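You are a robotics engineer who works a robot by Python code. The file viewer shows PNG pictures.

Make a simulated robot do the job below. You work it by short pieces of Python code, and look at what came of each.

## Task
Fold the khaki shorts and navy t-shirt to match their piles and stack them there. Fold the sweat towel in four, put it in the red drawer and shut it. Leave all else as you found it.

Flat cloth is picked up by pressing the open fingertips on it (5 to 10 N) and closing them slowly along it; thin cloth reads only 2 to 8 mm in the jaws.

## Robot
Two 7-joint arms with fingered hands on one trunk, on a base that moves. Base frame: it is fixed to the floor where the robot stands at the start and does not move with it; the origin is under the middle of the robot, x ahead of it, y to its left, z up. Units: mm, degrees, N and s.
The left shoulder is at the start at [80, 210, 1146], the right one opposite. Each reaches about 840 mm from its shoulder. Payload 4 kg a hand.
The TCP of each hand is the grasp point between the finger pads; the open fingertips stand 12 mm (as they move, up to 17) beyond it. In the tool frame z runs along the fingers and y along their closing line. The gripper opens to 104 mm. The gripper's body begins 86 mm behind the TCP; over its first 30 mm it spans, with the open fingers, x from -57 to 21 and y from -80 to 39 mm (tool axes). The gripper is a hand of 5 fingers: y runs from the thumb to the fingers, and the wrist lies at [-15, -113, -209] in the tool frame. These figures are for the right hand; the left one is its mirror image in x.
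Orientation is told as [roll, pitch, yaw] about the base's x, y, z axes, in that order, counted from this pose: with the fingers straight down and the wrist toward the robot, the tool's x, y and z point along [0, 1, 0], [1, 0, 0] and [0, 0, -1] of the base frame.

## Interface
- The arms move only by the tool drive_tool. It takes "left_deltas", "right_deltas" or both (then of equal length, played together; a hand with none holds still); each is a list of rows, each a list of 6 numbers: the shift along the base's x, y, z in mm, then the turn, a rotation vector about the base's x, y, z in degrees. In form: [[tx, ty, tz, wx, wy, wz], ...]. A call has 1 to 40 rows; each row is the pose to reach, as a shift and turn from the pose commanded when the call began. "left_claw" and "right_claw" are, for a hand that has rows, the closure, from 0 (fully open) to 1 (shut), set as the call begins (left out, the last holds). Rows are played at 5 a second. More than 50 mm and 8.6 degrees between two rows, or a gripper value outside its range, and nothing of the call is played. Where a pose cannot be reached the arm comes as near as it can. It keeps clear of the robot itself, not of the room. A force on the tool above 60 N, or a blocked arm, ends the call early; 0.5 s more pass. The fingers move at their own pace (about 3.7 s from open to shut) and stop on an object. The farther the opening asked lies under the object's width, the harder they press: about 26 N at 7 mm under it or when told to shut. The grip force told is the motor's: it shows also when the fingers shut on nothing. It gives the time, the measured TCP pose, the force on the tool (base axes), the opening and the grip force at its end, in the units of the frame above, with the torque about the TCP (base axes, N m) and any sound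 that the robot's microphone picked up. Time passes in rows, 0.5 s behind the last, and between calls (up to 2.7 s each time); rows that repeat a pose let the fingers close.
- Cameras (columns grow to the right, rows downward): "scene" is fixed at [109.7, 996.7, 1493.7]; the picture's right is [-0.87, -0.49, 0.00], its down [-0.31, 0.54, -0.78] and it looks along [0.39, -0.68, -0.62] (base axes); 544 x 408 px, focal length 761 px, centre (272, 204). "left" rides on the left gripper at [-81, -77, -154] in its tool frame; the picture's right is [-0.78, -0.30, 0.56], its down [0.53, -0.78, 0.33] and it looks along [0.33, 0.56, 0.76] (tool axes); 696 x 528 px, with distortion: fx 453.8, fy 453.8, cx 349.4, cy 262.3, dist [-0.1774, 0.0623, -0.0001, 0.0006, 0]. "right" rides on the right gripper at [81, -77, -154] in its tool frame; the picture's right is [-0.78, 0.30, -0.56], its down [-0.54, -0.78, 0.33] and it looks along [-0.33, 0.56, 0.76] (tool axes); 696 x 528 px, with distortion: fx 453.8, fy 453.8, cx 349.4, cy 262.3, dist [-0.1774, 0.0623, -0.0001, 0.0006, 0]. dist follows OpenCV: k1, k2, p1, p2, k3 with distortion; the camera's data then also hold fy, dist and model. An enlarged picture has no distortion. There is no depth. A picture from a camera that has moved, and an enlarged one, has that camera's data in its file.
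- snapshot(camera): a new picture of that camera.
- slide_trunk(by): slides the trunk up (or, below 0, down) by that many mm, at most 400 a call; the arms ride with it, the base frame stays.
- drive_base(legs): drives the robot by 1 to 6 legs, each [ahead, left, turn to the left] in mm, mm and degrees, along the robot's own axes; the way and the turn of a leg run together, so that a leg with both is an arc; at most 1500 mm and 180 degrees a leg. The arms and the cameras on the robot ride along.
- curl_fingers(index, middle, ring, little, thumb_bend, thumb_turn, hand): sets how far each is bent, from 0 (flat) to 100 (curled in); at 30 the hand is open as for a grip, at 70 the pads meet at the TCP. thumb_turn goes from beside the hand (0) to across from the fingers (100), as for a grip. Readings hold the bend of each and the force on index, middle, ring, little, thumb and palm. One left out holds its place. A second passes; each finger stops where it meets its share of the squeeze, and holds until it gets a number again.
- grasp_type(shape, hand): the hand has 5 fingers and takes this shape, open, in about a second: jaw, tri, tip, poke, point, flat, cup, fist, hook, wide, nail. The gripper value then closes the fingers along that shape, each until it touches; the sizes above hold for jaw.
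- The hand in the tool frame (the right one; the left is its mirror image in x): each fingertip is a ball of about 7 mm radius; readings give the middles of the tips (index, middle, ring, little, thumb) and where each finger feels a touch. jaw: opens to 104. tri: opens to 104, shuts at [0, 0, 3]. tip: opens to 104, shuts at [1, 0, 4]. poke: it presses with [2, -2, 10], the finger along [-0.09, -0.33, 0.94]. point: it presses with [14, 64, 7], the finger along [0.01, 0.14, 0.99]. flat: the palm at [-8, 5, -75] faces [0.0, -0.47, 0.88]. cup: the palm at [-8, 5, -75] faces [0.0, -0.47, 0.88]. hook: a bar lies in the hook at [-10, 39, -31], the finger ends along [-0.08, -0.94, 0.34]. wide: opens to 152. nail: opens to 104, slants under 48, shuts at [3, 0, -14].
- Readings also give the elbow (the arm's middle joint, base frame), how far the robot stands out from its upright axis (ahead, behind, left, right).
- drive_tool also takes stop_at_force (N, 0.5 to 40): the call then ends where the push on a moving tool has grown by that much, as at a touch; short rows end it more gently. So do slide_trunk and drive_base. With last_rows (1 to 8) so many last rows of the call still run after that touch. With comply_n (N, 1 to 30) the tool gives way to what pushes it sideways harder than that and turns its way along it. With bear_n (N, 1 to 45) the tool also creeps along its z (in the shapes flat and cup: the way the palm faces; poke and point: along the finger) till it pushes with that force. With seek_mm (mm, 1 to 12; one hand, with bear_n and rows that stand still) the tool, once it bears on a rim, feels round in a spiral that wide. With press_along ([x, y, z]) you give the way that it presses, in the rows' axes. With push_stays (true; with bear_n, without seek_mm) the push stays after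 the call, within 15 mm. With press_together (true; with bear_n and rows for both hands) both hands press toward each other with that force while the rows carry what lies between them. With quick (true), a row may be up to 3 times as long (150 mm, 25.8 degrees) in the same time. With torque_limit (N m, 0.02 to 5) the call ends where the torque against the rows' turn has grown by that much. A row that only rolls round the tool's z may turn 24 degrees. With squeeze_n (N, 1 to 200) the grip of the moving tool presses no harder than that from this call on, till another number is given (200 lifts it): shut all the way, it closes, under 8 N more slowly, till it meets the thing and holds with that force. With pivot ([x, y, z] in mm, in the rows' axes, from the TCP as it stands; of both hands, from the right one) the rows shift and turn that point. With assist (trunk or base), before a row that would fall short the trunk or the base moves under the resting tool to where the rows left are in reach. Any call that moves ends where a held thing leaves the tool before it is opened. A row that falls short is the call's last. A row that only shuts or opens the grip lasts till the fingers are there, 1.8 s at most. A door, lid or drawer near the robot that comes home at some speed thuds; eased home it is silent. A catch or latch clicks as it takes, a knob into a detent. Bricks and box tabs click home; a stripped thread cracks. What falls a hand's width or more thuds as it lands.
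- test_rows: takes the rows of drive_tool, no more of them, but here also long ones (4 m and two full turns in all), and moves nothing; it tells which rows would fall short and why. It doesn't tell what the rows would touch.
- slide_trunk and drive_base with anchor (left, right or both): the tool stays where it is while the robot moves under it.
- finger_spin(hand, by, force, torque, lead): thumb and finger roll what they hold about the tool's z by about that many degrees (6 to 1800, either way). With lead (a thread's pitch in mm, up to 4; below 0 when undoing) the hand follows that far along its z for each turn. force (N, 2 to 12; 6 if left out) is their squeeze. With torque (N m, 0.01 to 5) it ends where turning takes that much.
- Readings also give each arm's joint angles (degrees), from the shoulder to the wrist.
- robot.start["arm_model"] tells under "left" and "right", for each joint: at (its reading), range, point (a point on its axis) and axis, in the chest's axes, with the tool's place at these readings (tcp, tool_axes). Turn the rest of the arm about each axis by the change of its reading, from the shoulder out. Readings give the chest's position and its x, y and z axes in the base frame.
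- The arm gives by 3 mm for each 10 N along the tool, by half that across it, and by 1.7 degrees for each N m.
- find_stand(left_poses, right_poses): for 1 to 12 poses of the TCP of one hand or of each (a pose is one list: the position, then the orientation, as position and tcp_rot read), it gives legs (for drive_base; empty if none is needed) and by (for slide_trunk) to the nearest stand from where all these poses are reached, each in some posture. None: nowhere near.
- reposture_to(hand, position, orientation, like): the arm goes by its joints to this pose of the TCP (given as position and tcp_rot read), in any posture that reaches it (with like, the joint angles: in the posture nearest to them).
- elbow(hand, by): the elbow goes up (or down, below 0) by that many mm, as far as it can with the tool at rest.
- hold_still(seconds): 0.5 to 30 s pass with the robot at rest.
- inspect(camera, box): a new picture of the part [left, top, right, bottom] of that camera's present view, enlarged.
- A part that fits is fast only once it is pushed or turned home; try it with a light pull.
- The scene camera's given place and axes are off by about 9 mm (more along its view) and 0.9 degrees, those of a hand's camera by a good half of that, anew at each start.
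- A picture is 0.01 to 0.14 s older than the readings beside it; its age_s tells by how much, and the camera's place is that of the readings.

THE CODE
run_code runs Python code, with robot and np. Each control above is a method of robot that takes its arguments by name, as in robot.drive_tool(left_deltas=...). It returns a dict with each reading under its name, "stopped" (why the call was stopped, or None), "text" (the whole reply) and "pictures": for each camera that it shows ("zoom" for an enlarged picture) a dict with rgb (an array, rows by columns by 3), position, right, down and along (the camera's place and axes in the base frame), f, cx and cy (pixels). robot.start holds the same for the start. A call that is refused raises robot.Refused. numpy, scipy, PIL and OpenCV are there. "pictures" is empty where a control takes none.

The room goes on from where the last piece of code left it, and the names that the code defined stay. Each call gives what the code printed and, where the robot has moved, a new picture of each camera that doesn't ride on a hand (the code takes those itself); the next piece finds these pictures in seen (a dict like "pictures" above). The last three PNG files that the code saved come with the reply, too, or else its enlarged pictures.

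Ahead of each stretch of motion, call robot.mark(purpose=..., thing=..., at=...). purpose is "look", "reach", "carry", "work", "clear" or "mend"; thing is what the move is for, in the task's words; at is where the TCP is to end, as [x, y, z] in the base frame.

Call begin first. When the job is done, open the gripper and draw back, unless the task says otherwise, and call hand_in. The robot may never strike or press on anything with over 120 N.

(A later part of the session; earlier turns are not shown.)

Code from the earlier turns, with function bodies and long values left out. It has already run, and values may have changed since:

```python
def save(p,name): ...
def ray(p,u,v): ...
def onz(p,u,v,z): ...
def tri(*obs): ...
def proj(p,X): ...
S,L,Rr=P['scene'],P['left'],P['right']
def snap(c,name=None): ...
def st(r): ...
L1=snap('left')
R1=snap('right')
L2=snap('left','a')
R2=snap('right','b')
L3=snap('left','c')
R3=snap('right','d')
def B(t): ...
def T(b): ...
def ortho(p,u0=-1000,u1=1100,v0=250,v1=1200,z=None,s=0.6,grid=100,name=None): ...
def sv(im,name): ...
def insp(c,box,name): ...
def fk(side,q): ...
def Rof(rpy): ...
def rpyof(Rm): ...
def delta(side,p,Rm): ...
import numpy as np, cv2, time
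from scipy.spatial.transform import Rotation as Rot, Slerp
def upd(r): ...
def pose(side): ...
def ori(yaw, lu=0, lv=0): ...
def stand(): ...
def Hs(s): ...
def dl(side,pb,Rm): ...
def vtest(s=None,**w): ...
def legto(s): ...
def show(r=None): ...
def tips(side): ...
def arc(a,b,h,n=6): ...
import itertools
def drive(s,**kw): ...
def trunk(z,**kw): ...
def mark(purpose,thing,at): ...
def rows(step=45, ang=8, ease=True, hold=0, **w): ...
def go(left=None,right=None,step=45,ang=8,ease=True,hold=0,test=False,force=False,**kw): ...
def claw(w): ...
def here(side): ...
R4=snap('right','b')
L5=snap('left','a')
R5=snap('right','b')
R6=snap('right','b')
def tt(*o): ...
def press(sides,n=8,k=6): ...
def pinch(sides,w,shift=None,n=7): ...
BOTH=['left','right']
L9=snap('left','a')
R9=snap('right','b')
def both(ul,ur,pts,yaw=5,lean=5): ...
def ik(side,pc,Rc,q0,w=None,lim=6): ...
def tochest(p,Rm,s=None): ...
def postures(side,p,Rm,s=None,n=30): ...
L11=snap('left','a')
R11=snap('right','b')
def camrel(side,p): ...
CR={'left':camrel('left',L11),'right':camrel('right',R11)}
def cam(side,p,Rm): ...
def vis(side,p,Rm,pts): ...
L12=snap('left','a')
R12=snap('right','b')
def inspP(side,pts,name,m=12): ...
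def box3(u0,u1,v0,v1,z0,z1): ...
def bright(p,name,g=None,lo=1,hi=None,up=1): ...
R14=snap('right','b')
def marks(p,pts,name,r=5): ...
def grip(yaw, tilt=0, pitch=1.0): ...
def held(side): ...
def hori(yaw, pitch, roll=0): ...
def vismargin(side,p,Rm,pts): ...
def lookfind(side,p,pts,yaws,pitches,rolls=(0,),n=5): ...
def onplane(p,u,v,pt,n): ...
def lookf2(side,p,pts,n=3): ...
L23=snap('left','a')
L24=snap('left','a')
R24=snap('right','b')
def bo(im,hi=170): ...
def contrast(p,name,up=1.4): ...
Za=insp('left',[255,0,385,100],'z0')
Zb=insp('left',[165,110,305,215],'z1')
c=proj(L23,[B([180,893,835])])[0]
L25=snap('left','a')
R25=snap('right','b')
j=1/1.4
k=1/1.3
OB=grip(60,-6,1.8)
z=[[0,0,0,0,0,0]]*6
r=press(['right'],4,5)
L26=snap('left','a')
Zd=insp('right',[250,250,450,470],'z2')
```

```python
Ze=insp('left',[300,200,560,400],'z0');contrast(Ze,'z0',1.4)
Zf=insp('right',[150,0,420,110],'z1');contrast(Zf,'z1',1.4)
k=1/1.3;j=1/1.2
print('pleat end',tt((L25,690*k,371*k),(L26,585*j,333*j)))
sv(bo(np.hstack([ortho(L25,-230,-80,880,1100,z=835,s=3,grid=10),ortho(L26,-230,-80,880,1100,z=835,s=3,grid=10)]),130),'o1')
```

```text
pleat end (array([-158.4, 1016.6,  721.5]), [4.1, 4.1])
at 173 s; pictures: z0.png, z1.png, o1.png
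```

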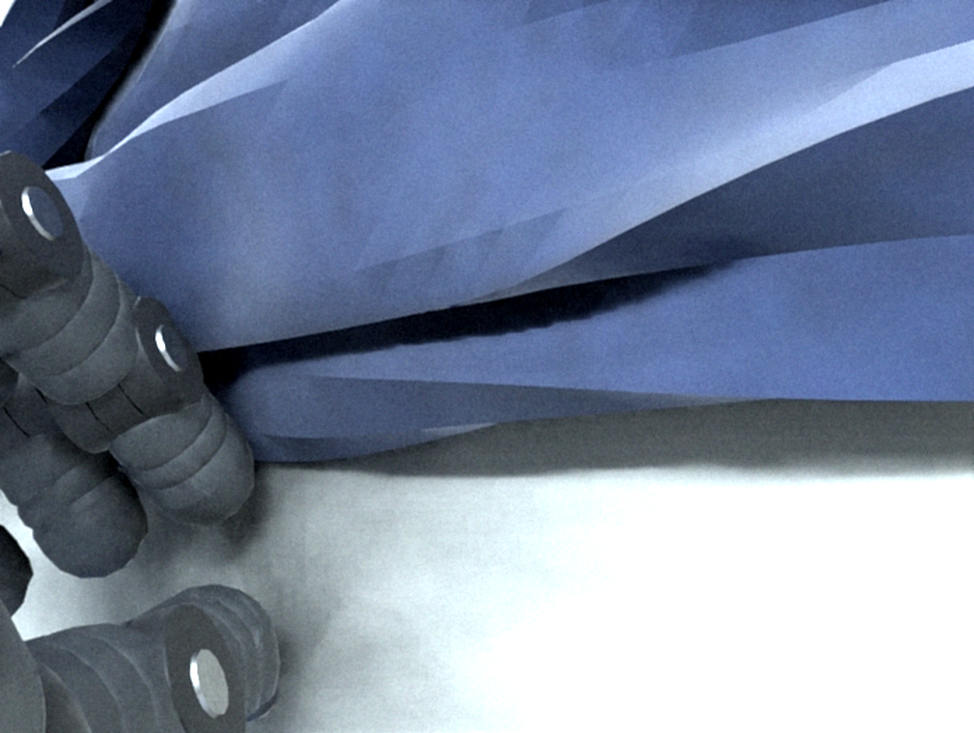

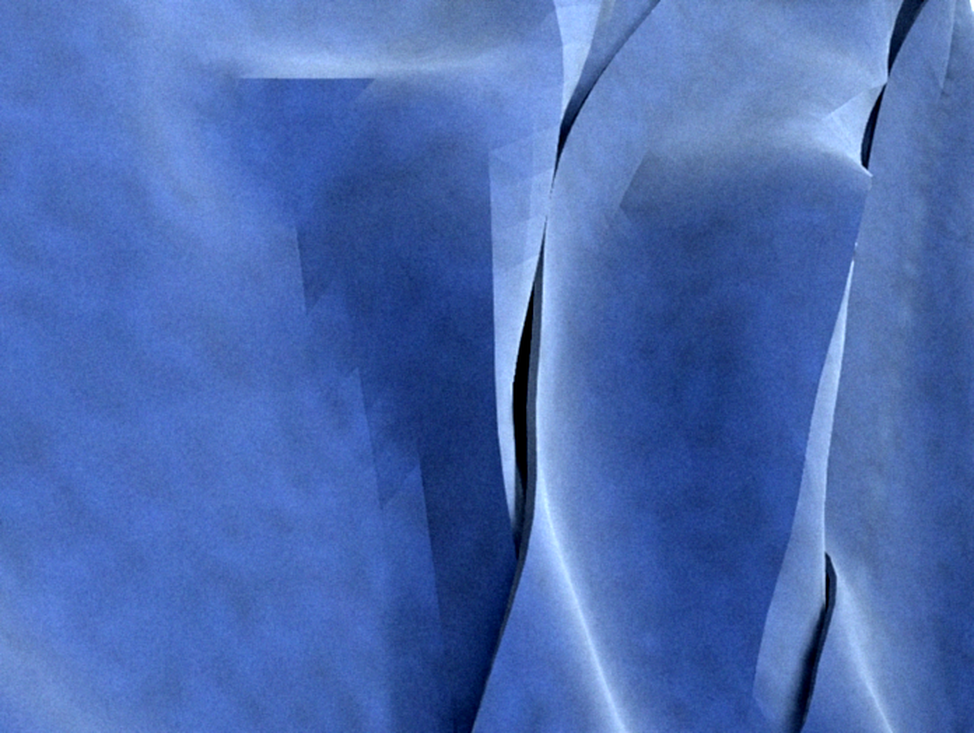

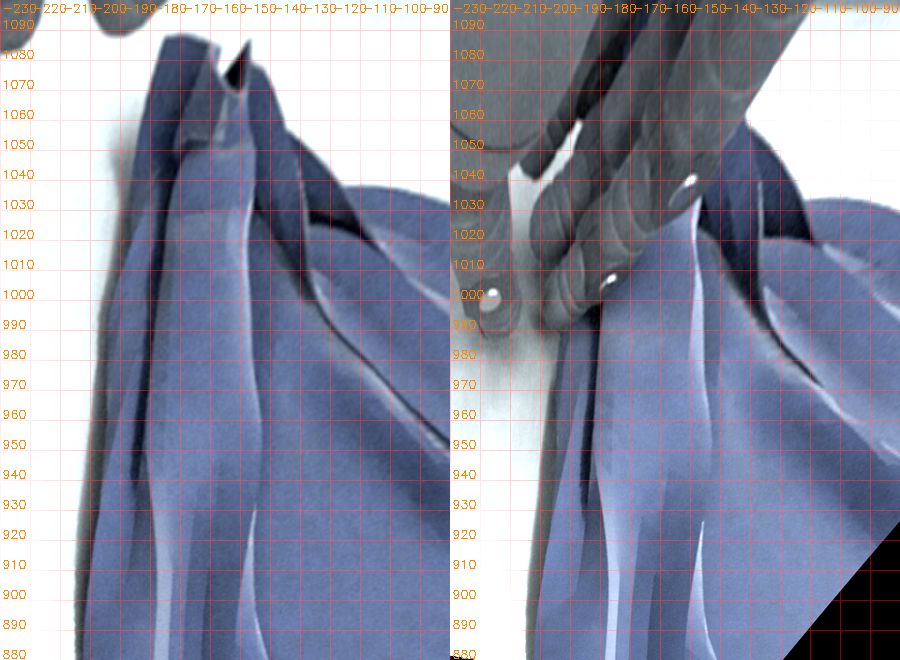

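```python
tl,tr_=tips('left'),tips('right')
print(proj(Ze,[B(x) for x in tl[[0,1,4]]])*1.4,[(195,465),(88,517),(218,648)])
print(proj(Zd,[B(x) for x in tr_[[0,1,4]]])*1.2,[(441,147),(519,200),(368,426)])
# bundle: mount error per camera (rotation and shift in the camera's own axes)
def fix(p,x):
    A=np.c_[p['right'],p['down'],p['along']];q=dict(p);A2=A@Rot.from_rotvec(x[:3],degrees=True).as_matrix()
    q['position']=p['position']+A@x[3:];q['right'],q['down'],q['along']=A2.T;return q
known=[(0,Ze,B(tl[i]),np.array(px)/1.4,0.35) for i,px in zip([0,1,4],[(195,465),(88,517),(218,648)])]+[(1,Zd,B(tr_[i]),np.array(px)/1.2,0.4) for i,px in zip([0,1,4],[(441,147),(519,200),(368,426)])]
feats=[
 [(0,L2,647,52),(1,R2,180,283),(0,L1,470,507)],
 [(0,L2,629,287),(1,R3,285,457)],[(0,L2,618,357),(1,R3,235,431)],
 [(0,L2,447,297),(1,R3,317,311),(1,R4,199,461)],
 [(0,L3,596,189),(1,R3,2,293),(1,R5,253,297),(1,R6 if False else R5,253,297)],
 [(0,L2,301,278),(1,R3,371,198),(1,R4,244,193),(0,L5,390,109)],
 [(0,L,143,62),(0,L1,276,161)],
 [(0,L3,394,191),(1,R5,493,159)],[(0,L3,323,195),(1,R5,546,129)],
 [(0,L9,339,124),(1,R9,283,60),(0,L12,274,97),(0,L3,194,116),(1,R14,406,49)],
 [(0,L24,666,78),(1,R24,54,202)],[(0,L24,651,186),(1,R24,27,88)],
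 [(0,L12,405,254),(1,R12,80,74)],
 [(0,L11,541,463),(1,R11,18,385)],
 [(0,L,545,94),(0,L1,584,214),(1,Rr,63,211),(1,R1,54,293)],
]
onT=[0,1,2,3,4,5]
from scipy.optimize import least_squares
X0=np.array([tri(*[(p,u,v) for c,p,u,v in f])[0] for f in feats])
def res(x):
    e=[x[:6],x[6:12]];X=x[12:].reshape(-1,3);o=[]
    for c,p,Xk,px,w in known: o+=list((proj(fix(p,e[c]),Xk)[0]-px)*w)
    for f,Xi in zip(feats,X):
        for c,p,u,v in f: o+=list((proj(fix(p,e[c]),Xi)[0]-[u,v])/1.2)
    o+=list((X[onT,2]-824)/2)
    for k in e: o+=list(k[:3]/0.5)+list(k[3:]/4)
    return np.array(o)
x0=np.r_[np.zeros(12),X0.ravel()]
s_=least_squares(res,x0,loss='soft_l1');print(np.sqrt(np.mean(res(x0)**2)),np.sqrt(np.mean(res(s_.x)**2)))
print(np.round(s_.x[:12],2).tolist());print(np.array([T(x) for x in s_.x[12:].reshape(-1,3)]));print(res(s_.x)[:12])
```

```text
[[215.8 435.8]
 [106.3 496.8]
 [233.9 625.4]] [(195, 465), (88, 517), (218, 648)]
[[416.6 128.3]
 [498.8 182. ]
 [357.7 404.7]] [(441, 147), (519, 200), (368, 426)]
3.095852121705212 0.7704978226292817
[0.21, 0.38, -0.18, 0.76, -2.44, -1.59, -0.28, -0.12, -0.29, -2.93, -3.15, 3.51]
[[ 368.2  432.7  825.1]
 [  85.7  435.6  824.2]
 [  16.9  437.4  823.8]
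 [  54.2  623.1  824.1]
 [-265.5  440.6  826.3]
 [  57.4  852.8  824.3]
 [ 973.5  337.   817.4]
 [-460.7  580.2  841.9]
 [-556.   647.8  846.9]
 [-812.6 1131.6  826.4]
 [ 115.9  388.8  821.9]
 [ -37.4  383.7  825.2]
 [-746.3  637.8  875.6]
 [-763.3 1004.2  250.7]
 [ 577.    75.2  620.4]]
[ 0.8 -1.3  0.4  0.7 -0.7  0.3 -1.4 -1.2  0.3 -0.6  3.3  0.5]
at 173 s; pictures: none, as the robot has not moved
```

```python
EC={'left':s_.x[:6].copy(),'right':s_.x[6:12].copy()}
def snap(c,name=None):
    p=robot.snapshot(camera=c)['pictures'][c];save(p,(name or c)+'.png')
    return fix(p,EC[c]) if c in EC else p
def insp(c,box,name):
    p=robot.inspect(camera=c,box=[int(b) for b in box])['pictures']['zoom'];save(p,name+'.png')
    return fix(p,EC[c]) if c in EC else p
for sd in BOTH:
    o,A_=CR[sd];CR[sd]=(o+A_@EC[sd][3:],A_@Rot.from_rotvec(EC[sd][:3],degrees=True).as_matrix())
r=go(left=[([-202,1000,860],None),([-191,996,860],None),([-191,996,841],None)],step=15)
r=robot.drive_tool(left_deltas=z,bear_n=8,press_along=[0,0,-1],push_stays=True);show(r)
yv=T(pose('right')[1][:,1])*[1,1,0]
rw=[[*B(yv*15*min(1,(i+1)/6)),0,0,0] for i in range(8)]
r=robot.drive_tool(right_deltas=rw,right_claw=1);show(r);held('right')
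L26=snap('left','a');Zd=insp('right',[250,250,450,470],'z2');contrast(Zd,'z2',1.2);contrast(L26,'a',1.2)
```

```text
rows 5 wall 22
t 174.2 stopped None stand [  25.6  307.1    0.4 1222. ]
  left p [-191.8  994.1  835.8] z [-0.14, 0.35, -0.93] y [0.91, 0.42, 0.02] F [-1.7  0.   0.5] w 8.5 g 0.1 ff [0.1, 0.0, 0.1, 0.1, 0.1, 0.0] elbow [-319.9  587.6 1047. ]
  right p [196.2 912.3 835.5] z [0.02, 0.11, -0.99] y [-0.87, 0.5, 0.03] F [ 1.4 -0.9  3.3] w 30.6 g 0.0 ff [0.1, 0.0, 0.1, 0.0, 0.0, 0.0] elbow [ 407.3  564.  1046. ]
  > left joints allow a turn about the tool's z of: [40.0, -160.0]
t 175.7 stopped None stand [  25.6  307.1    0.4 1222. ]
  left p [-190.5  994.7  834.2] z [-0.14, 0.35, -0.93] y [0.91, 0.42, 0.02] F [-2.2 -1.9  8.2] w 8.3 g 0.1 ff [0.0, 0.1, 0.0, 0.0, 0.0, 0.1] elbow [-317.7  587.9 1046. ]
  right p [196.5 912.  835.6] z [0.02, 0.11, -0.99] y [-0.87, 0.5, 0.03] F [ 1.4 -0.9  3.6] w 30.4 g 0.1 ff [0.0, 0.0, 0.0, 0.1, 0.0, 0.0] elbow [ 407.3  564.  1046. ]
  > left joints allow a turn about the tool's z of: [30.0, -160.0]
t 177.7 stopped None stand [  25.6  307.1    0.4 1222. ]
  left p [-191.3  994.9  834.3] z [-0.14, 0.35, -0.93] y [0.91, 0.42, 0.02] F [-2.9 -2.5  8.9] w 8.7 g 0.1 ff [0.4, 0.0, 0.1, 0.1, 0.0, 0.0] elbow [-318.7  588.2 1046. ]
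  right p [184.3 919.4 835.7] z [0.03, 0.11, -0.99] y [-0.87, 0.5, 0.03] F [ 1.7 -1.7  4.6] w 0.0 g 26.0 ff [0.0, 0.1, 0.0, 0.1, 0.0, 0.0] elbow [ 398.9  574.  1049. ]
  > right joints allow a turn about the tool's z of: [180.0, -60.0]
right tip gap index/middle to thumb [11.6 12. ]
at 178 s; pictures: scene, z2.png, a.png
```

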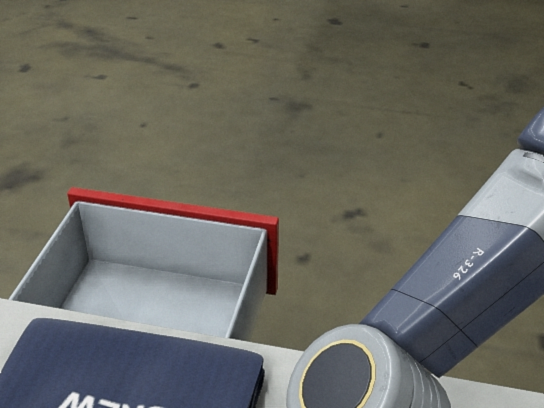

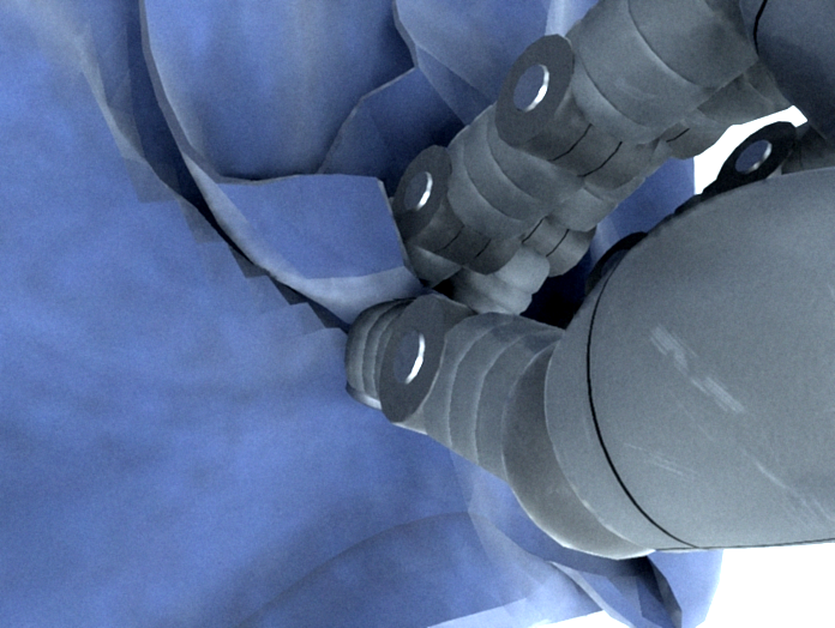

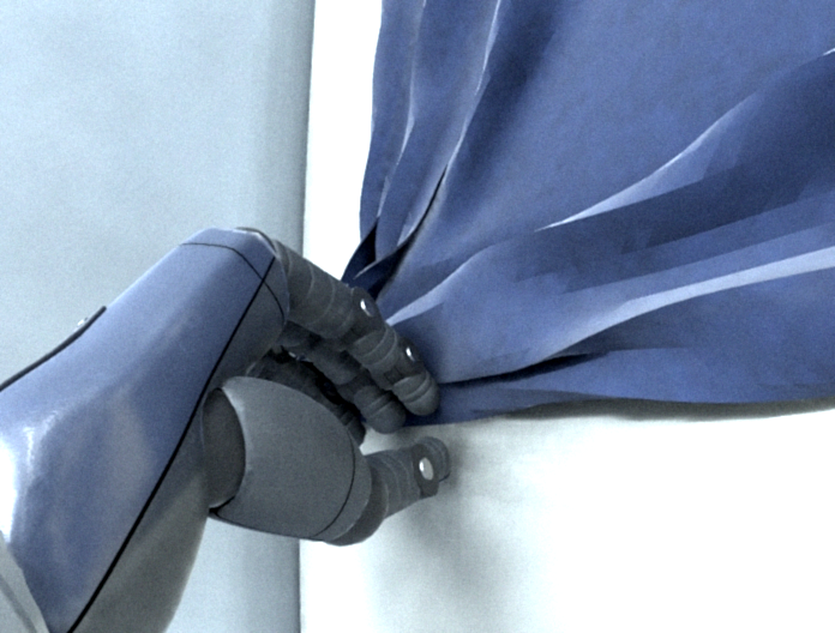

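```python
mark('work','navy t-shirt',[250,1050,845])
r=go(right=[([192,935,865],OB),([210,975,895],hori(50,8))],step=18,ang=5);held('right')
R27=snap('right','b');contrast(R27,'b',1.3);L27=snap('left','a');contrast(L27,'a',1.3)
```

```text
rows 6 wall 28
t 179.6 stopped None stand [  25.6  307.1    0.4 1222. ]
  left p [-191.7  994.7  834.9] z [-0.14, 0.35, -0.93] y [0.91, 0.42, 0.02] F [-1.1 -2.1  7.7] w 7.8 g 0.0 ff [0.3, 0.0, 0.0, 0.0, 0.0, 0.1] elbow [-319.   587.3 1046. ]
  right p [208.8 974.8 893.6] z [-0.1, 0.09, -0.99] y [-0.76, 0.64, 0.14] F [ 1.1 -2.2  1. ] w 0.0 g 25.4 ff [0.1, 0.1, 0.0, 0.0, 0.0, 0.0] elbow [ 392.4  600.1 1074. ]
  > right joints allow a turn about the tool's z of: [150.0, -30.0]
right tip gap index/middle to thumb [13.8 12. ]
at 180 s; pictures: scene, b.png, a.png
```

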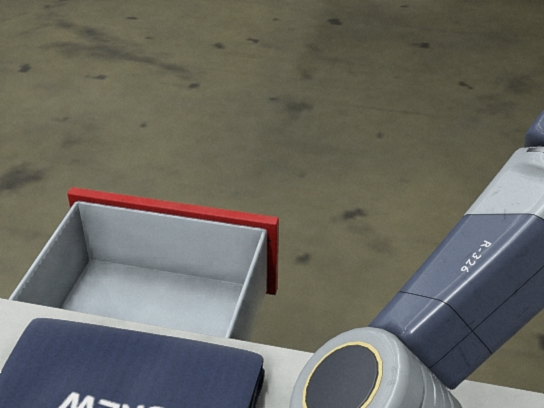

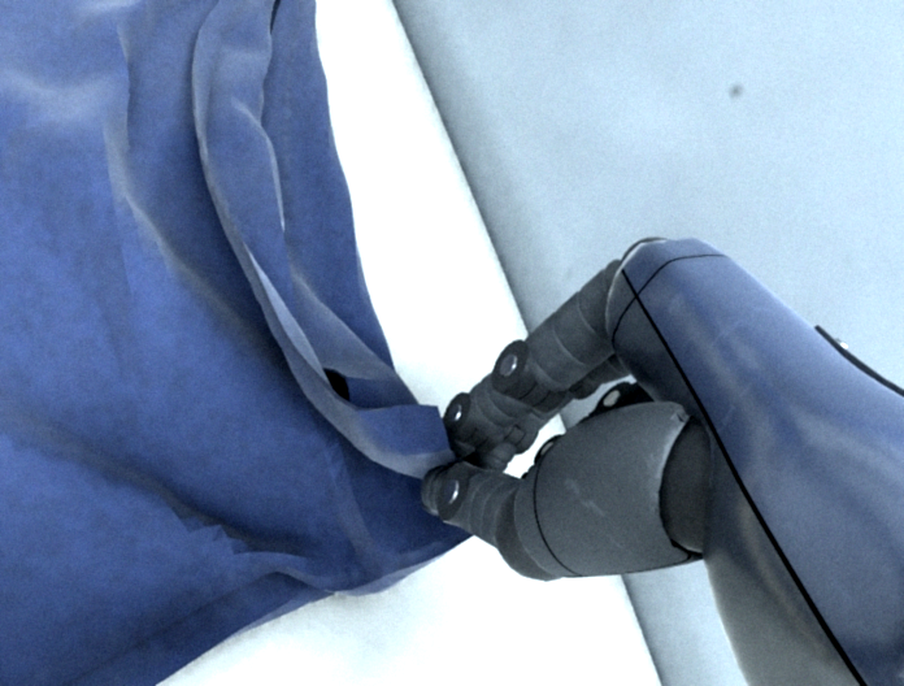

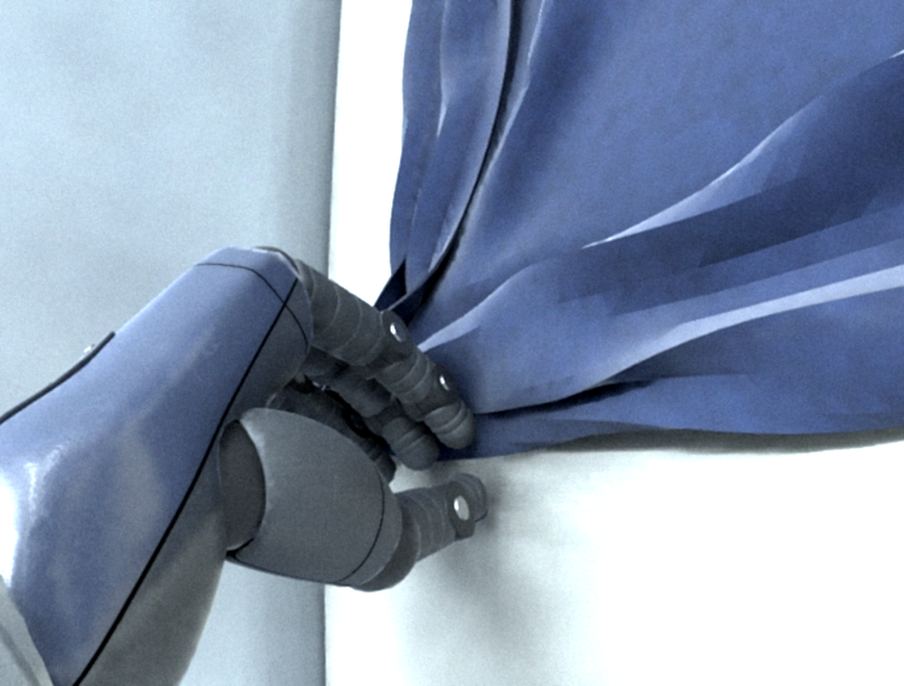

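```python
r=go(right=[([232,1020,890],hori(30,15)),([246,1050,858],hori(10,22))],step=18,ang=6);held('right')
R27=snap('right','b');contrast(R27,'b',1.3);L27=snap('left','a');contrast(L27,'a',1.3)
sv(bo(np.hstack([ortho(L27,-260,100,850,1130,z=828,s=1.8,grid=25),ortho(R27,-60,300,850,1130,z=828,s=1.8,grid=25)]),130),'o1')
```

```text
rows 9 wall 34
t 182.5 stopped None stand [  25.6  307.1    0.4 1221.7]
  left p [-191.6  994.9  834.9] z [-0.14, 0.35, -0.93] y [0.91, 0.42, 0.02] F [-1.1 -1.5  7.5] w 7.8 g 0.1 ff [0.3, 0.0, 0.0, 0.1, 0.0, 0.0] elbow [-319.   587.3 1045. ]
  right p [ 245.2 1050.1  857.3] z [-0.07, 0.37, -0.93] y [-0.17, 0.91, 0.38] F [-0.2 -1.1 -1.1] w 0.0 g 26.1 ff [0.0, 0.0, 0.0, 0.1, 0.0, 0.1] elbow [ 373.5  579.8 1034. ]
  > right joints allow a turn about the tool's z of: [100.0, 0.0]
right tip gap index/middle to thumb [12.7 10.9]
at 183 s; pictures: scene, b.png, a.png, o1.png
```

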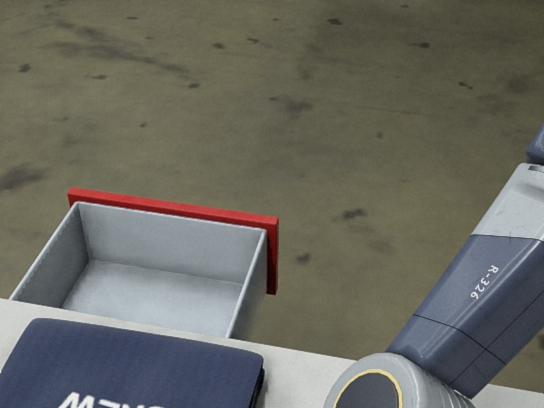

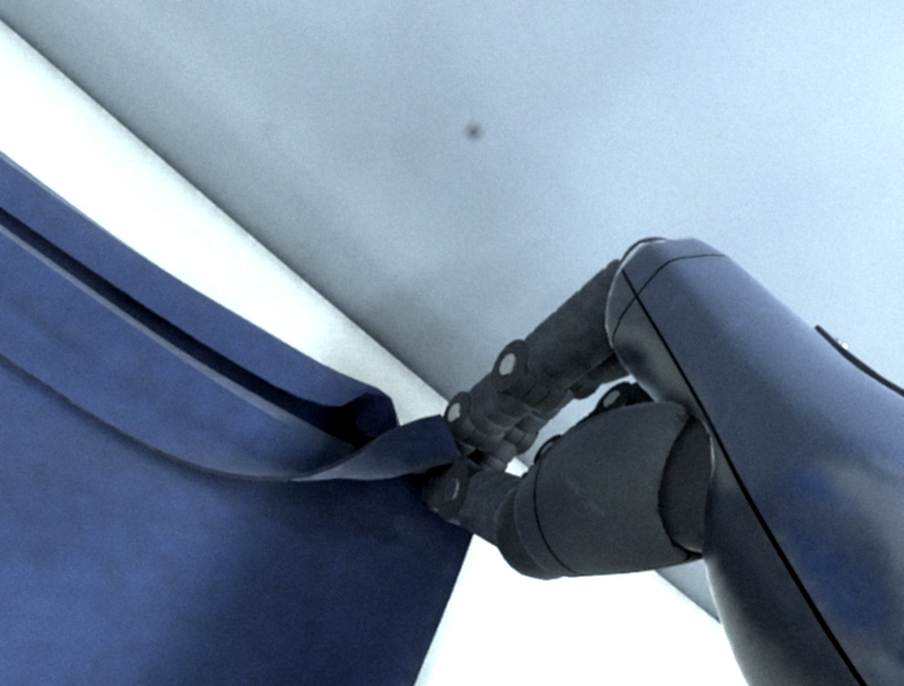

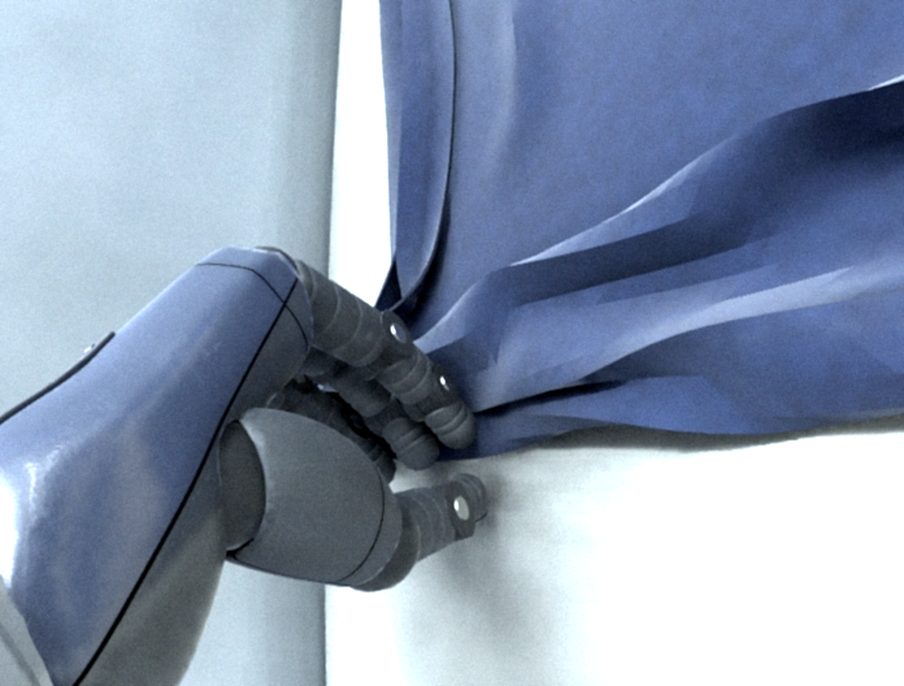

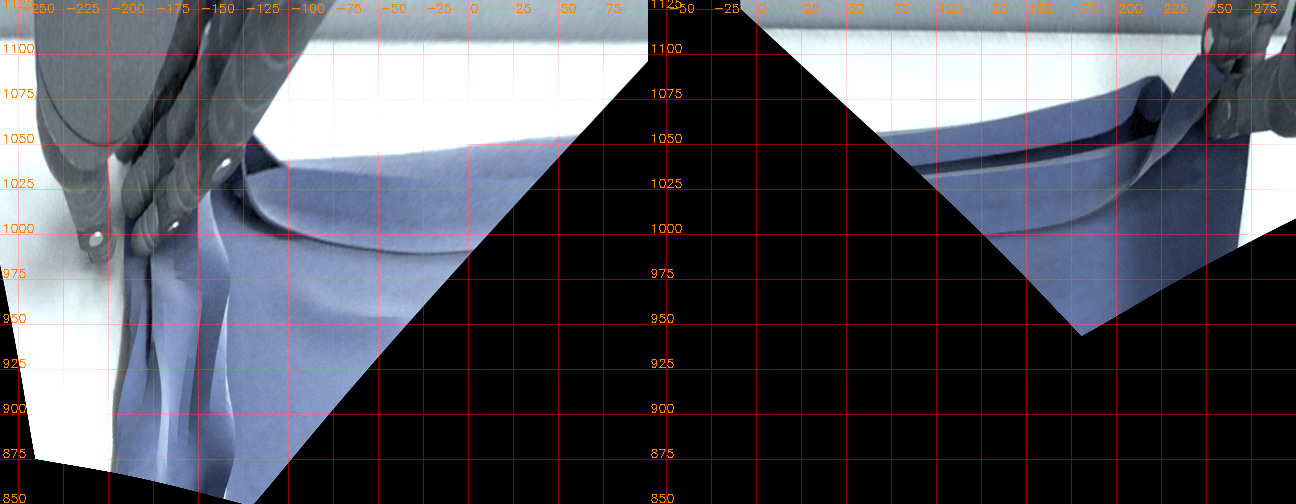

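```python
rw=[[*B([-21*min(1,(i+1)/4),4*min(1,(i+1)/4),0]),0,0,0] for i in range(5)]
r=robot.drive_tool(left_deltas=rw,bear_n=7,press_along=[0,0,-1],push_stays=True);show(r)
L27=snap('left','a');contrast(L27,'a',1.3)
r=go(right=[([250,1052,848],hori(12,24)),([256,1052,850],hori(12,24)),([270,1040,885],hori(20,20))],step=7,ease=False,right_claw=claw(24))
R27=snap('right','b');contrast(R27,'b',1.3);L28=snap('left','c')
sv(bo(np.hstack([ortho(L28,-260,100,850,1130,z=828,s=1.8,grid=25),ortho(R27,-60,300,850,1130,z=828,s=1.8,grid=25)]),130),'o1');contrast(L28,'a',1.3)
```

```text
t 184.2 stopped None stand [  25.6  307.1    0.4 1221.7]
  left p [-209.9  999.6  834.8] z [-0.14, 0.35, -0.93] y [0.91, 0.42, 0.02] F [ 1.1 -0.5  6.1] w 8.7 g 0.2 ff [0.0, 0.0, 0.0, 0.0, 0.1, 0.0] elbow [-320.3  589.8 1049. ]
  right p [ 245.9 1050.5  857.6] z [-0.07, 0.37, -0.92] y [-0.17, 0.91, 0.38] F [-0.8 -0.7 -0.8] w 0.0 g 26.0 ff [0.0, 0.0, 0.1, 0.0, 0.1, 0.0] elbow [ 373.5  579.8 1034. ]
  > left joints allow a turn about the tool's z of: [30.0, -160.0]
rows 9 wall 25
t 186.9 stopped None stand [  25.6  307.1    0.4 1221.4]
  left p [-211.5  999.   834.5] z [-0.14, 0.35, -0.93] y [0.91, 0.42, 0.02] F [-0.2 -0.9  7.5] w 7.8 g 0.1 ff [0.3, 0.0, 0.0, 0.0, 0.0, 0.0] elbow [-320.3  589.8 1049. ]
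  right p [ 270.4 1040.1  885.1] z [-0.11, 0.32, -0.94] y [-0.32, 0.88, 0.34] F [ 0.  -0.6 -1.5] w 25.1 g 0.1 ff [0.1, 0.1, 0.0, 0.0, 0.0, 0.0] elbow [ 405.7  582.3 1064. ]
  > right joints allow a turn about the tool's z of: [0.0, 0.0]
at 187 s; pictures: scene, c.png, o1.png, a.png
```

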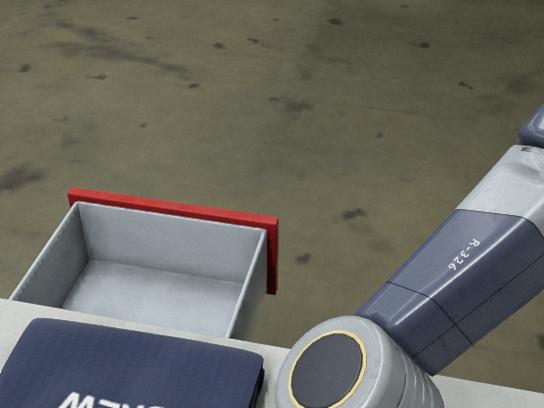

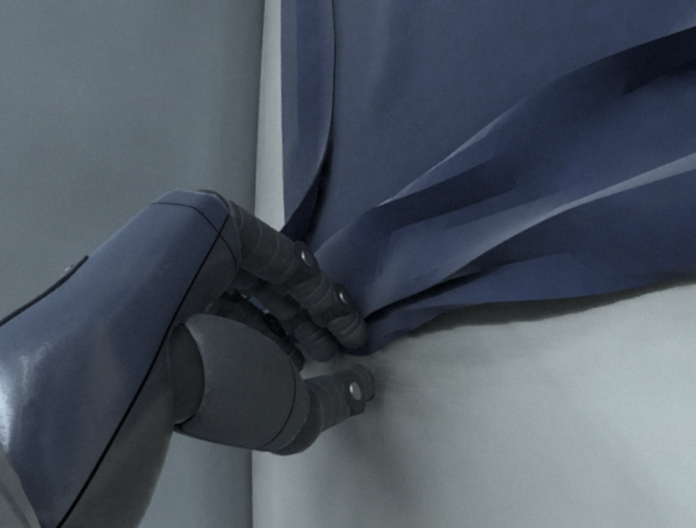

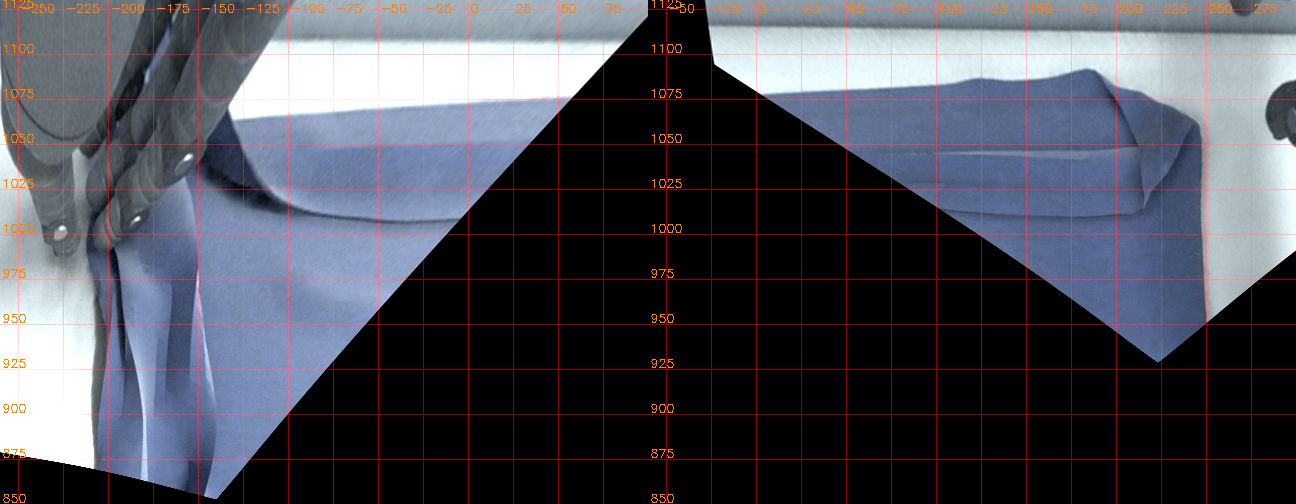

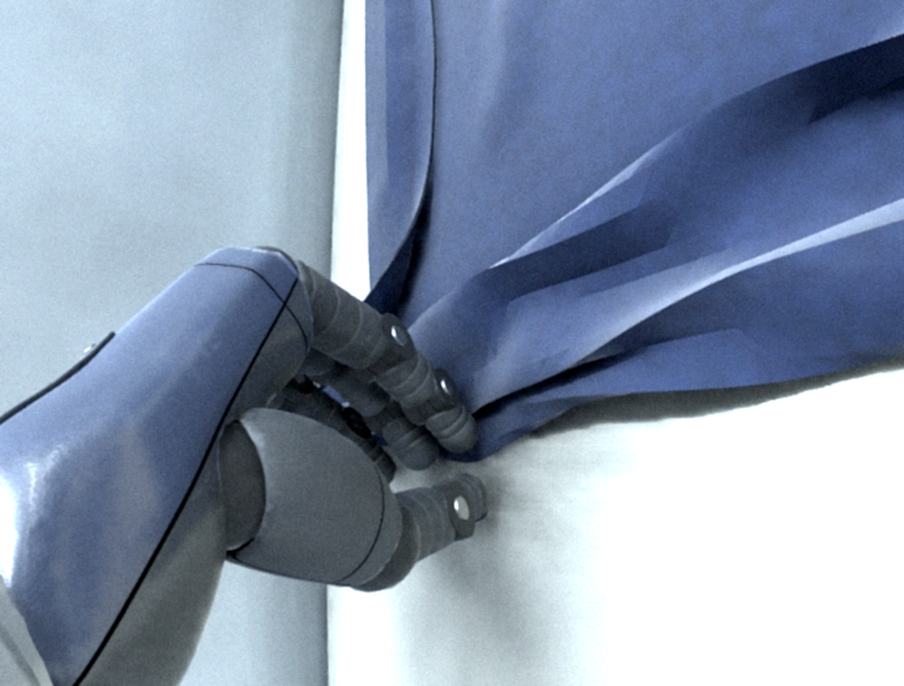

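```python
mark('clear','navy t-shirt',[-260,830,1120])
r=go(left=[([-214,997,875],None),([-260,830,1120],ori(-45,0,-8))],right=[([280,1010,930],hori(25,15)),([330,760,1150],ori(40,0,-12))])
L29=snap('left','a');R29=snap('right','b')
A=dict(u0=-300,u1=350,v0=340,v1=1130,z=824,s=1.1,grid=50)
sv(bo(np.hstack([ortho(L29,**A),ortho(R29,**A)])),'o1')
fL=lambda p:fix(p,EC['left']);fR=lambda p:fix(p,EC['right'])
print('near-left',tt((fR(R2),301,277),(fL(L1),408,366),(S,263,358)))
print('near-right',tt((fL(L),121,128),(S,33,320)))
print('far-left',tt((fR(R2),216,70),(fL(L1),193,458)))
sv(np.hstack([ortho(fR(R2),470,870,330,790,z=850,s=1.7,grid=50),ortho(fL(L1),470,870,330,790,z=850,s=1.7,grid=50)]),'o2')
```

```text
rows 10 wall 18
t 189.4 stopped None stand [  25.6  307.1    0.4 1219.8]
  left p [-261.3  829.5 1115.8] z [-0.01, -0.14, -0.99] y [0.71, 0.7, -0.11] F [-1.1  0.6 -1.8] w 8.5 g 0.1 ff [0.0, 0.0, 0.0, 0.0, 0.0, 0.1] elbow [-418.7  559.8 1151. ]
  right p [ 330.   759.7 1149.9] z [0.0, -0.21, -0.98] y [-0.64, 0.75, -0.16] F [-1.  -0.5 -1. ] w 25.1 g 0.0 ff [0.1, 0.1, 0.0, 0.0, 0.0, 0.0] elbow [ 519.6  491.1 1215. ]
  > left joints allow a turn about the tool's z of: [60.0, -110.0]
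  > right joints allow a turn about the tool's z of: [40.0, -60.0]
near-left (array([522.7, 386.6, 835.3]), [2.3, 4.1, 6.2])
near-right (array([797.4, 390.5, 845.5]), [1.5, 1.5])
far-left (array([559.7, 681.5, 880.9]), [53.9, 53.9])
at 189 s; pictures: scene, b.png, o1.png, o2.png
```

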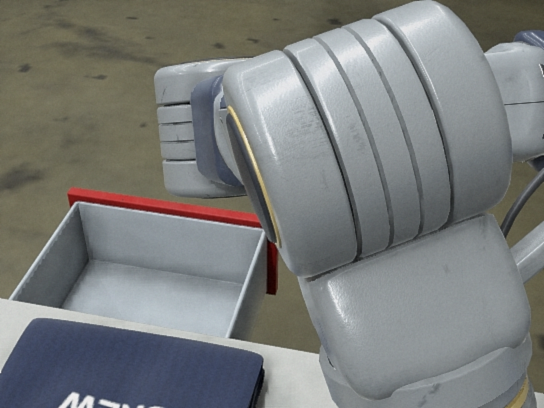

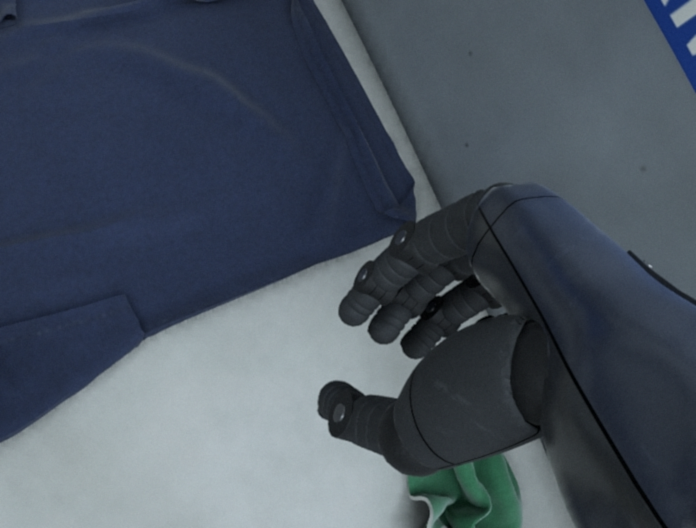

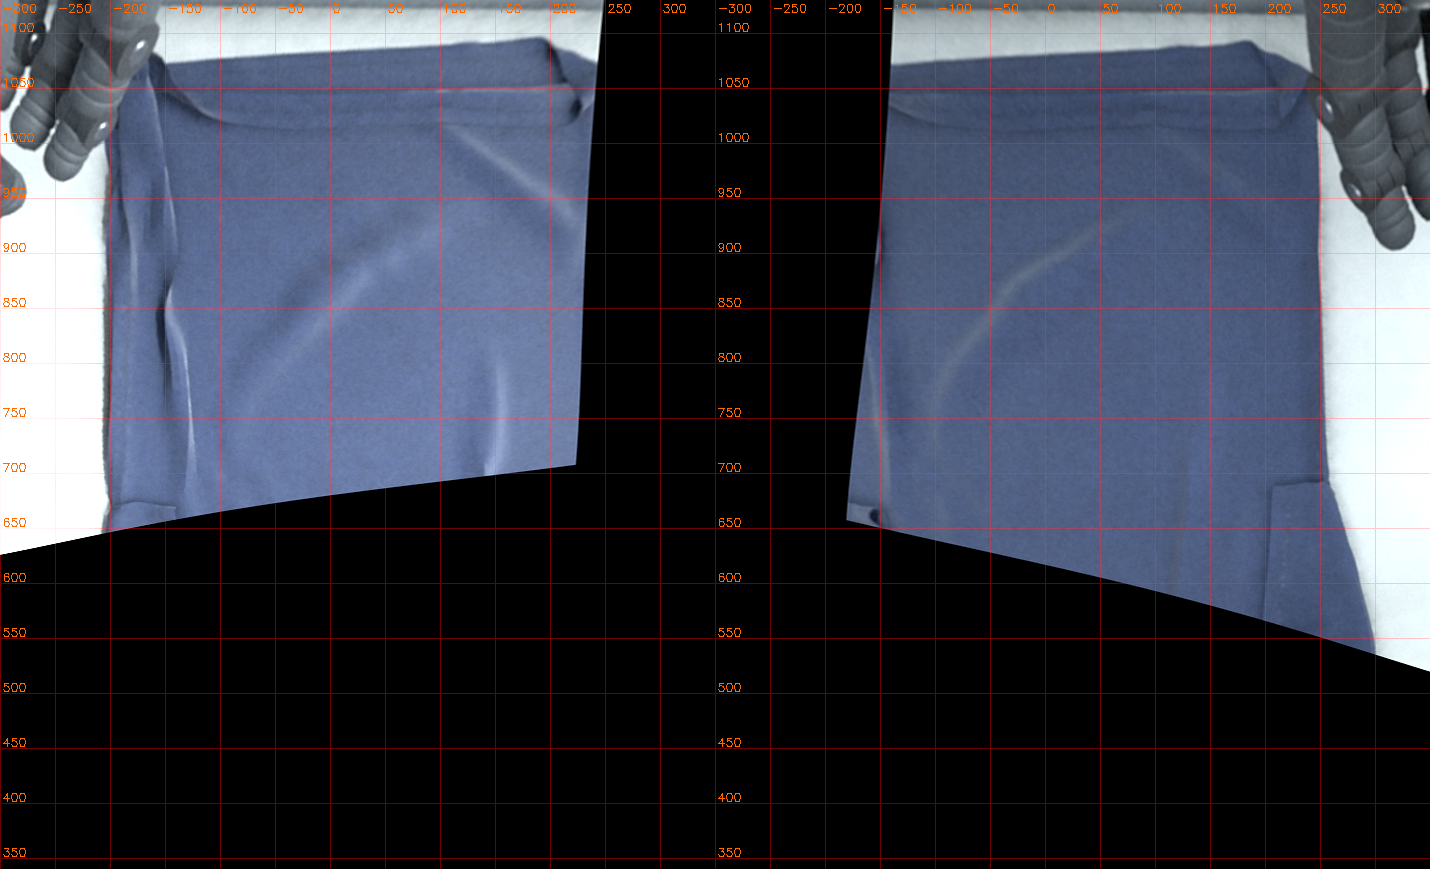

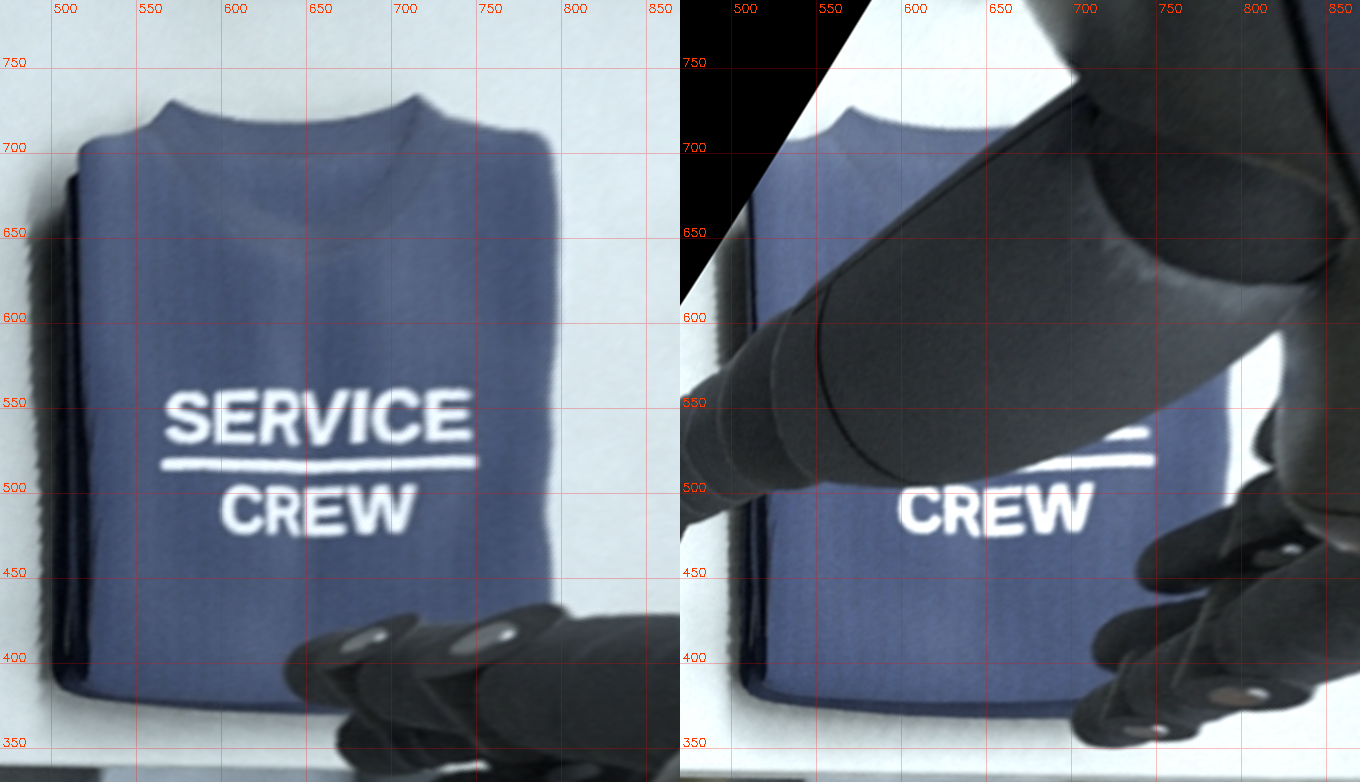

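```python
def sidepaths(sg,farh,tf=22,tn=0,yf=85,yn=80):
    if sg>0: f0,f1,n0,n1=(232,1020),(112,1020),(275,535),(66,535)
    else: f0,f1,n0,n1=(-180,1020),(-30,1020),(-208,522),(0,522)
    far=arc([*f0,834],[*f1,842],50,2);near=arc([*n0,834],[*n1,846],80,2)
    far=[far[0]+[0,0,80]]+far;near=[near[0]+[0,0,80]]+near
    if farh=='left': return dict(left=[(p,grip(-yf,tf)) for p in far],right=[(p,grip(yn,-tn)) for p in near])
    return dict(right=[(p,grip(yf,-tf)) for p in far],left=[(p,grip(-yn,tn)) for p in near])
def short(t): return 'OK' if t.startswith('every') else t[:1]+t.split('short: ')[1][:46]
for sg,farh in [(1,'left'),(1,'right'),(-1,'left'),(-1,'right')]:
    hs=[-10,-25] if farh=='left' else [10,25]
    ok=[]
    for su in ([30,130,230] if sg>0 else [-170,-70,30]):
        for sv_,hd,sz in itertools.product([280,330],hs,[1220]):
            t=short(vtest((su,sv_,hd,sz),**sidepaths(sg,farh)));ok.append(f'{su},{sv_},{hd}:{t}')
    print(sg,farh,*ok,sep='\n   ')
```

```text
1
   left
   30,280,-10:lrow 1, 2, 3, 4 (row 1: joint 4 at its end (1 i
   30,280,-25:OK
   30,330,-10:lrow 2 (row 2: joint 4 at its end (1 is at the 
   30,330,-25:OK
   130,280,-10:lrow 2 (row 2: joint 4 at its end (1 is at the 
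   130,280,-25:OK
   130,330,-10:OK
   130,330,-25:OK
   230,280,-10:OK
   230,280,-25:OK
   230,330,-10:OK
   230,330,-25:OK
1
   right
   30,280,10:OK
   30,280,25:OK
   30,330,10:OK
   30,330,25:OK
   130,280,10:OK
   130,280,25:OK
   130,330,10:OK
   130,330,25:OK
   230,280,10:rrow 4 (row 4: joint 4 at its end (1 is at the 
   230,280,25:OK
   230,330,10:OK
   230,330,25:OK
-1
   left
   -170,280,-10:lrow 4 (row 4: joint 4 at its end (1 is at the 
   -170,280,-25:OK
   -170,330,-10:OK
   -170,330,-25:OK
   -70,280,-10:OK
   -70,280,-25:OK
   -70,330,-10:OK
   -70,330,-25:OK
   30,280,-10:OK
   30,280,-25:OK
   30,330,-10:OK
   30,330,-25:OK
-1
   right
   -170,280,10:OK
   -170,280,25:OK
   -170,330,10:OK
   -170,330,25:OK
   -70,280,10:rrow 2 (row 2: joint 4 at its end (1 is at the 
   -70,280,25:OK
   -70,330,10:OK
   -70,330,25:OK
   30,280,10:rrow 1, 2, 3 (row 1: joint 4 at its end (1 is a
   30,280,25:OK
   30,330,10:rrow 2 (row 2: joint 4 at its end (1 is at the 
   30,330,25:OK
at 189 s; pictures: scene
```

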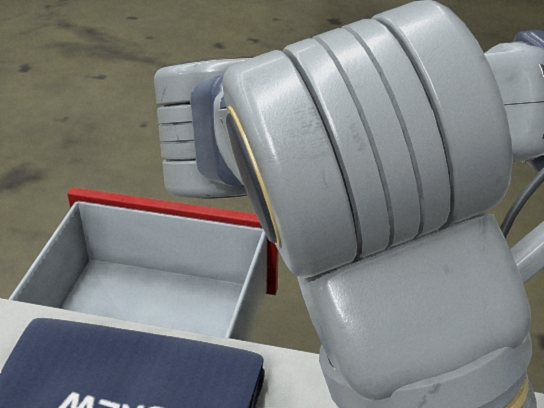

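```python
for tf in [22,26,30]:
  for yf in [85,70]:
    print(tf,yf,short(vtest(**sidepaths(1,'right',tf,0,yf))),'|',short(vtest(**sidepaths(-1,'left',tf,0,yf))))
print(short(vtest((26,307,-22,1220),**sidepaths(1,'left',20))),short(vtest((26,307,-22,1220),**sidepaths(-1,'left',20))))
```

```text
22 85 OK | OK
22 70 OK | OK
26 85 OK | OK
26 70 OK | OK
30 85 OK | OK
30 70 OK | OK
OK OK
at 189 s; pictures: scene
```

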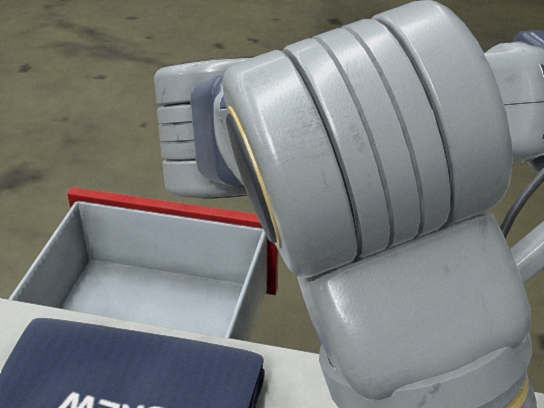

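```python
mark('reach','navy t-shirt',[232,1025,836])
OF=grip(87,-21,1);ON=grip(-76,3,1)
r=go(left=[([-50,680,1020],ori(-60,0,0)),([230,545,905],ON),([277,530,872],ON)],right=[([300,880,1020],grip(60,-10)),([240,1005,900],OF),([232,1020,872],OF)],left_claw=claw(36),right_claw=claw(36))
L30=snap('left','a');R30=snap('right','b')
def over(p,side,dz,c,w=110,s=3,z=825,hi=140):
    im=bo(ortho(p,c[0]-w,c[0]+w,c[1]-w,c[1]+w,z=z,s=s,grid=25),hi).copy()
    for t in tips(side): cv2.circle(im,(int((t[0]+dz[0]-c[0]+w)*s),int((c[1]+w-t[1]-dz[1])*s)),int(7*s),(255,255,0),1)
    return im
sv(np.hstack([over(L30,'left',(0,0),(270,540)),over(R30,'right',(0,5),(220,1020))]),'o1')
```

```text
rows 16 wall 3
t 193.8 stopped None stand [  25.6  307.1    0.4 1221. ]
  left p [277.2 529.7 871.8] z [0.01, 0.05, -1.0] y [0.97, 0.24, 0.02] F [-1.6  0.4  1. ] w 35.4 g 0.1 ff [0.1, 0.0, 0.0, 0.0, 0.0, 0.0] elbow [-118.4  598.8 1020. ]
  right p [ 232.1 1019.5  871.4] z [-0.0, 0.36, -0.93] y [-1.0, 0.04, 0.02] F [ 1.2 -0.8  0.6] w 36.1 g 0.2 ff [0.0, 0.0, 0.0, 0.0, 0.1, 0.0] elbow [ 335.8  653.5 1118. ]
  > left joints allow a turn about the tool's z of: [80.0, -150.0]
  > right joints allow a turn about the tool's z of: [50.0, 0.0]
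at 194 s; pictures: scene, a.png, b.png, o1.png
```

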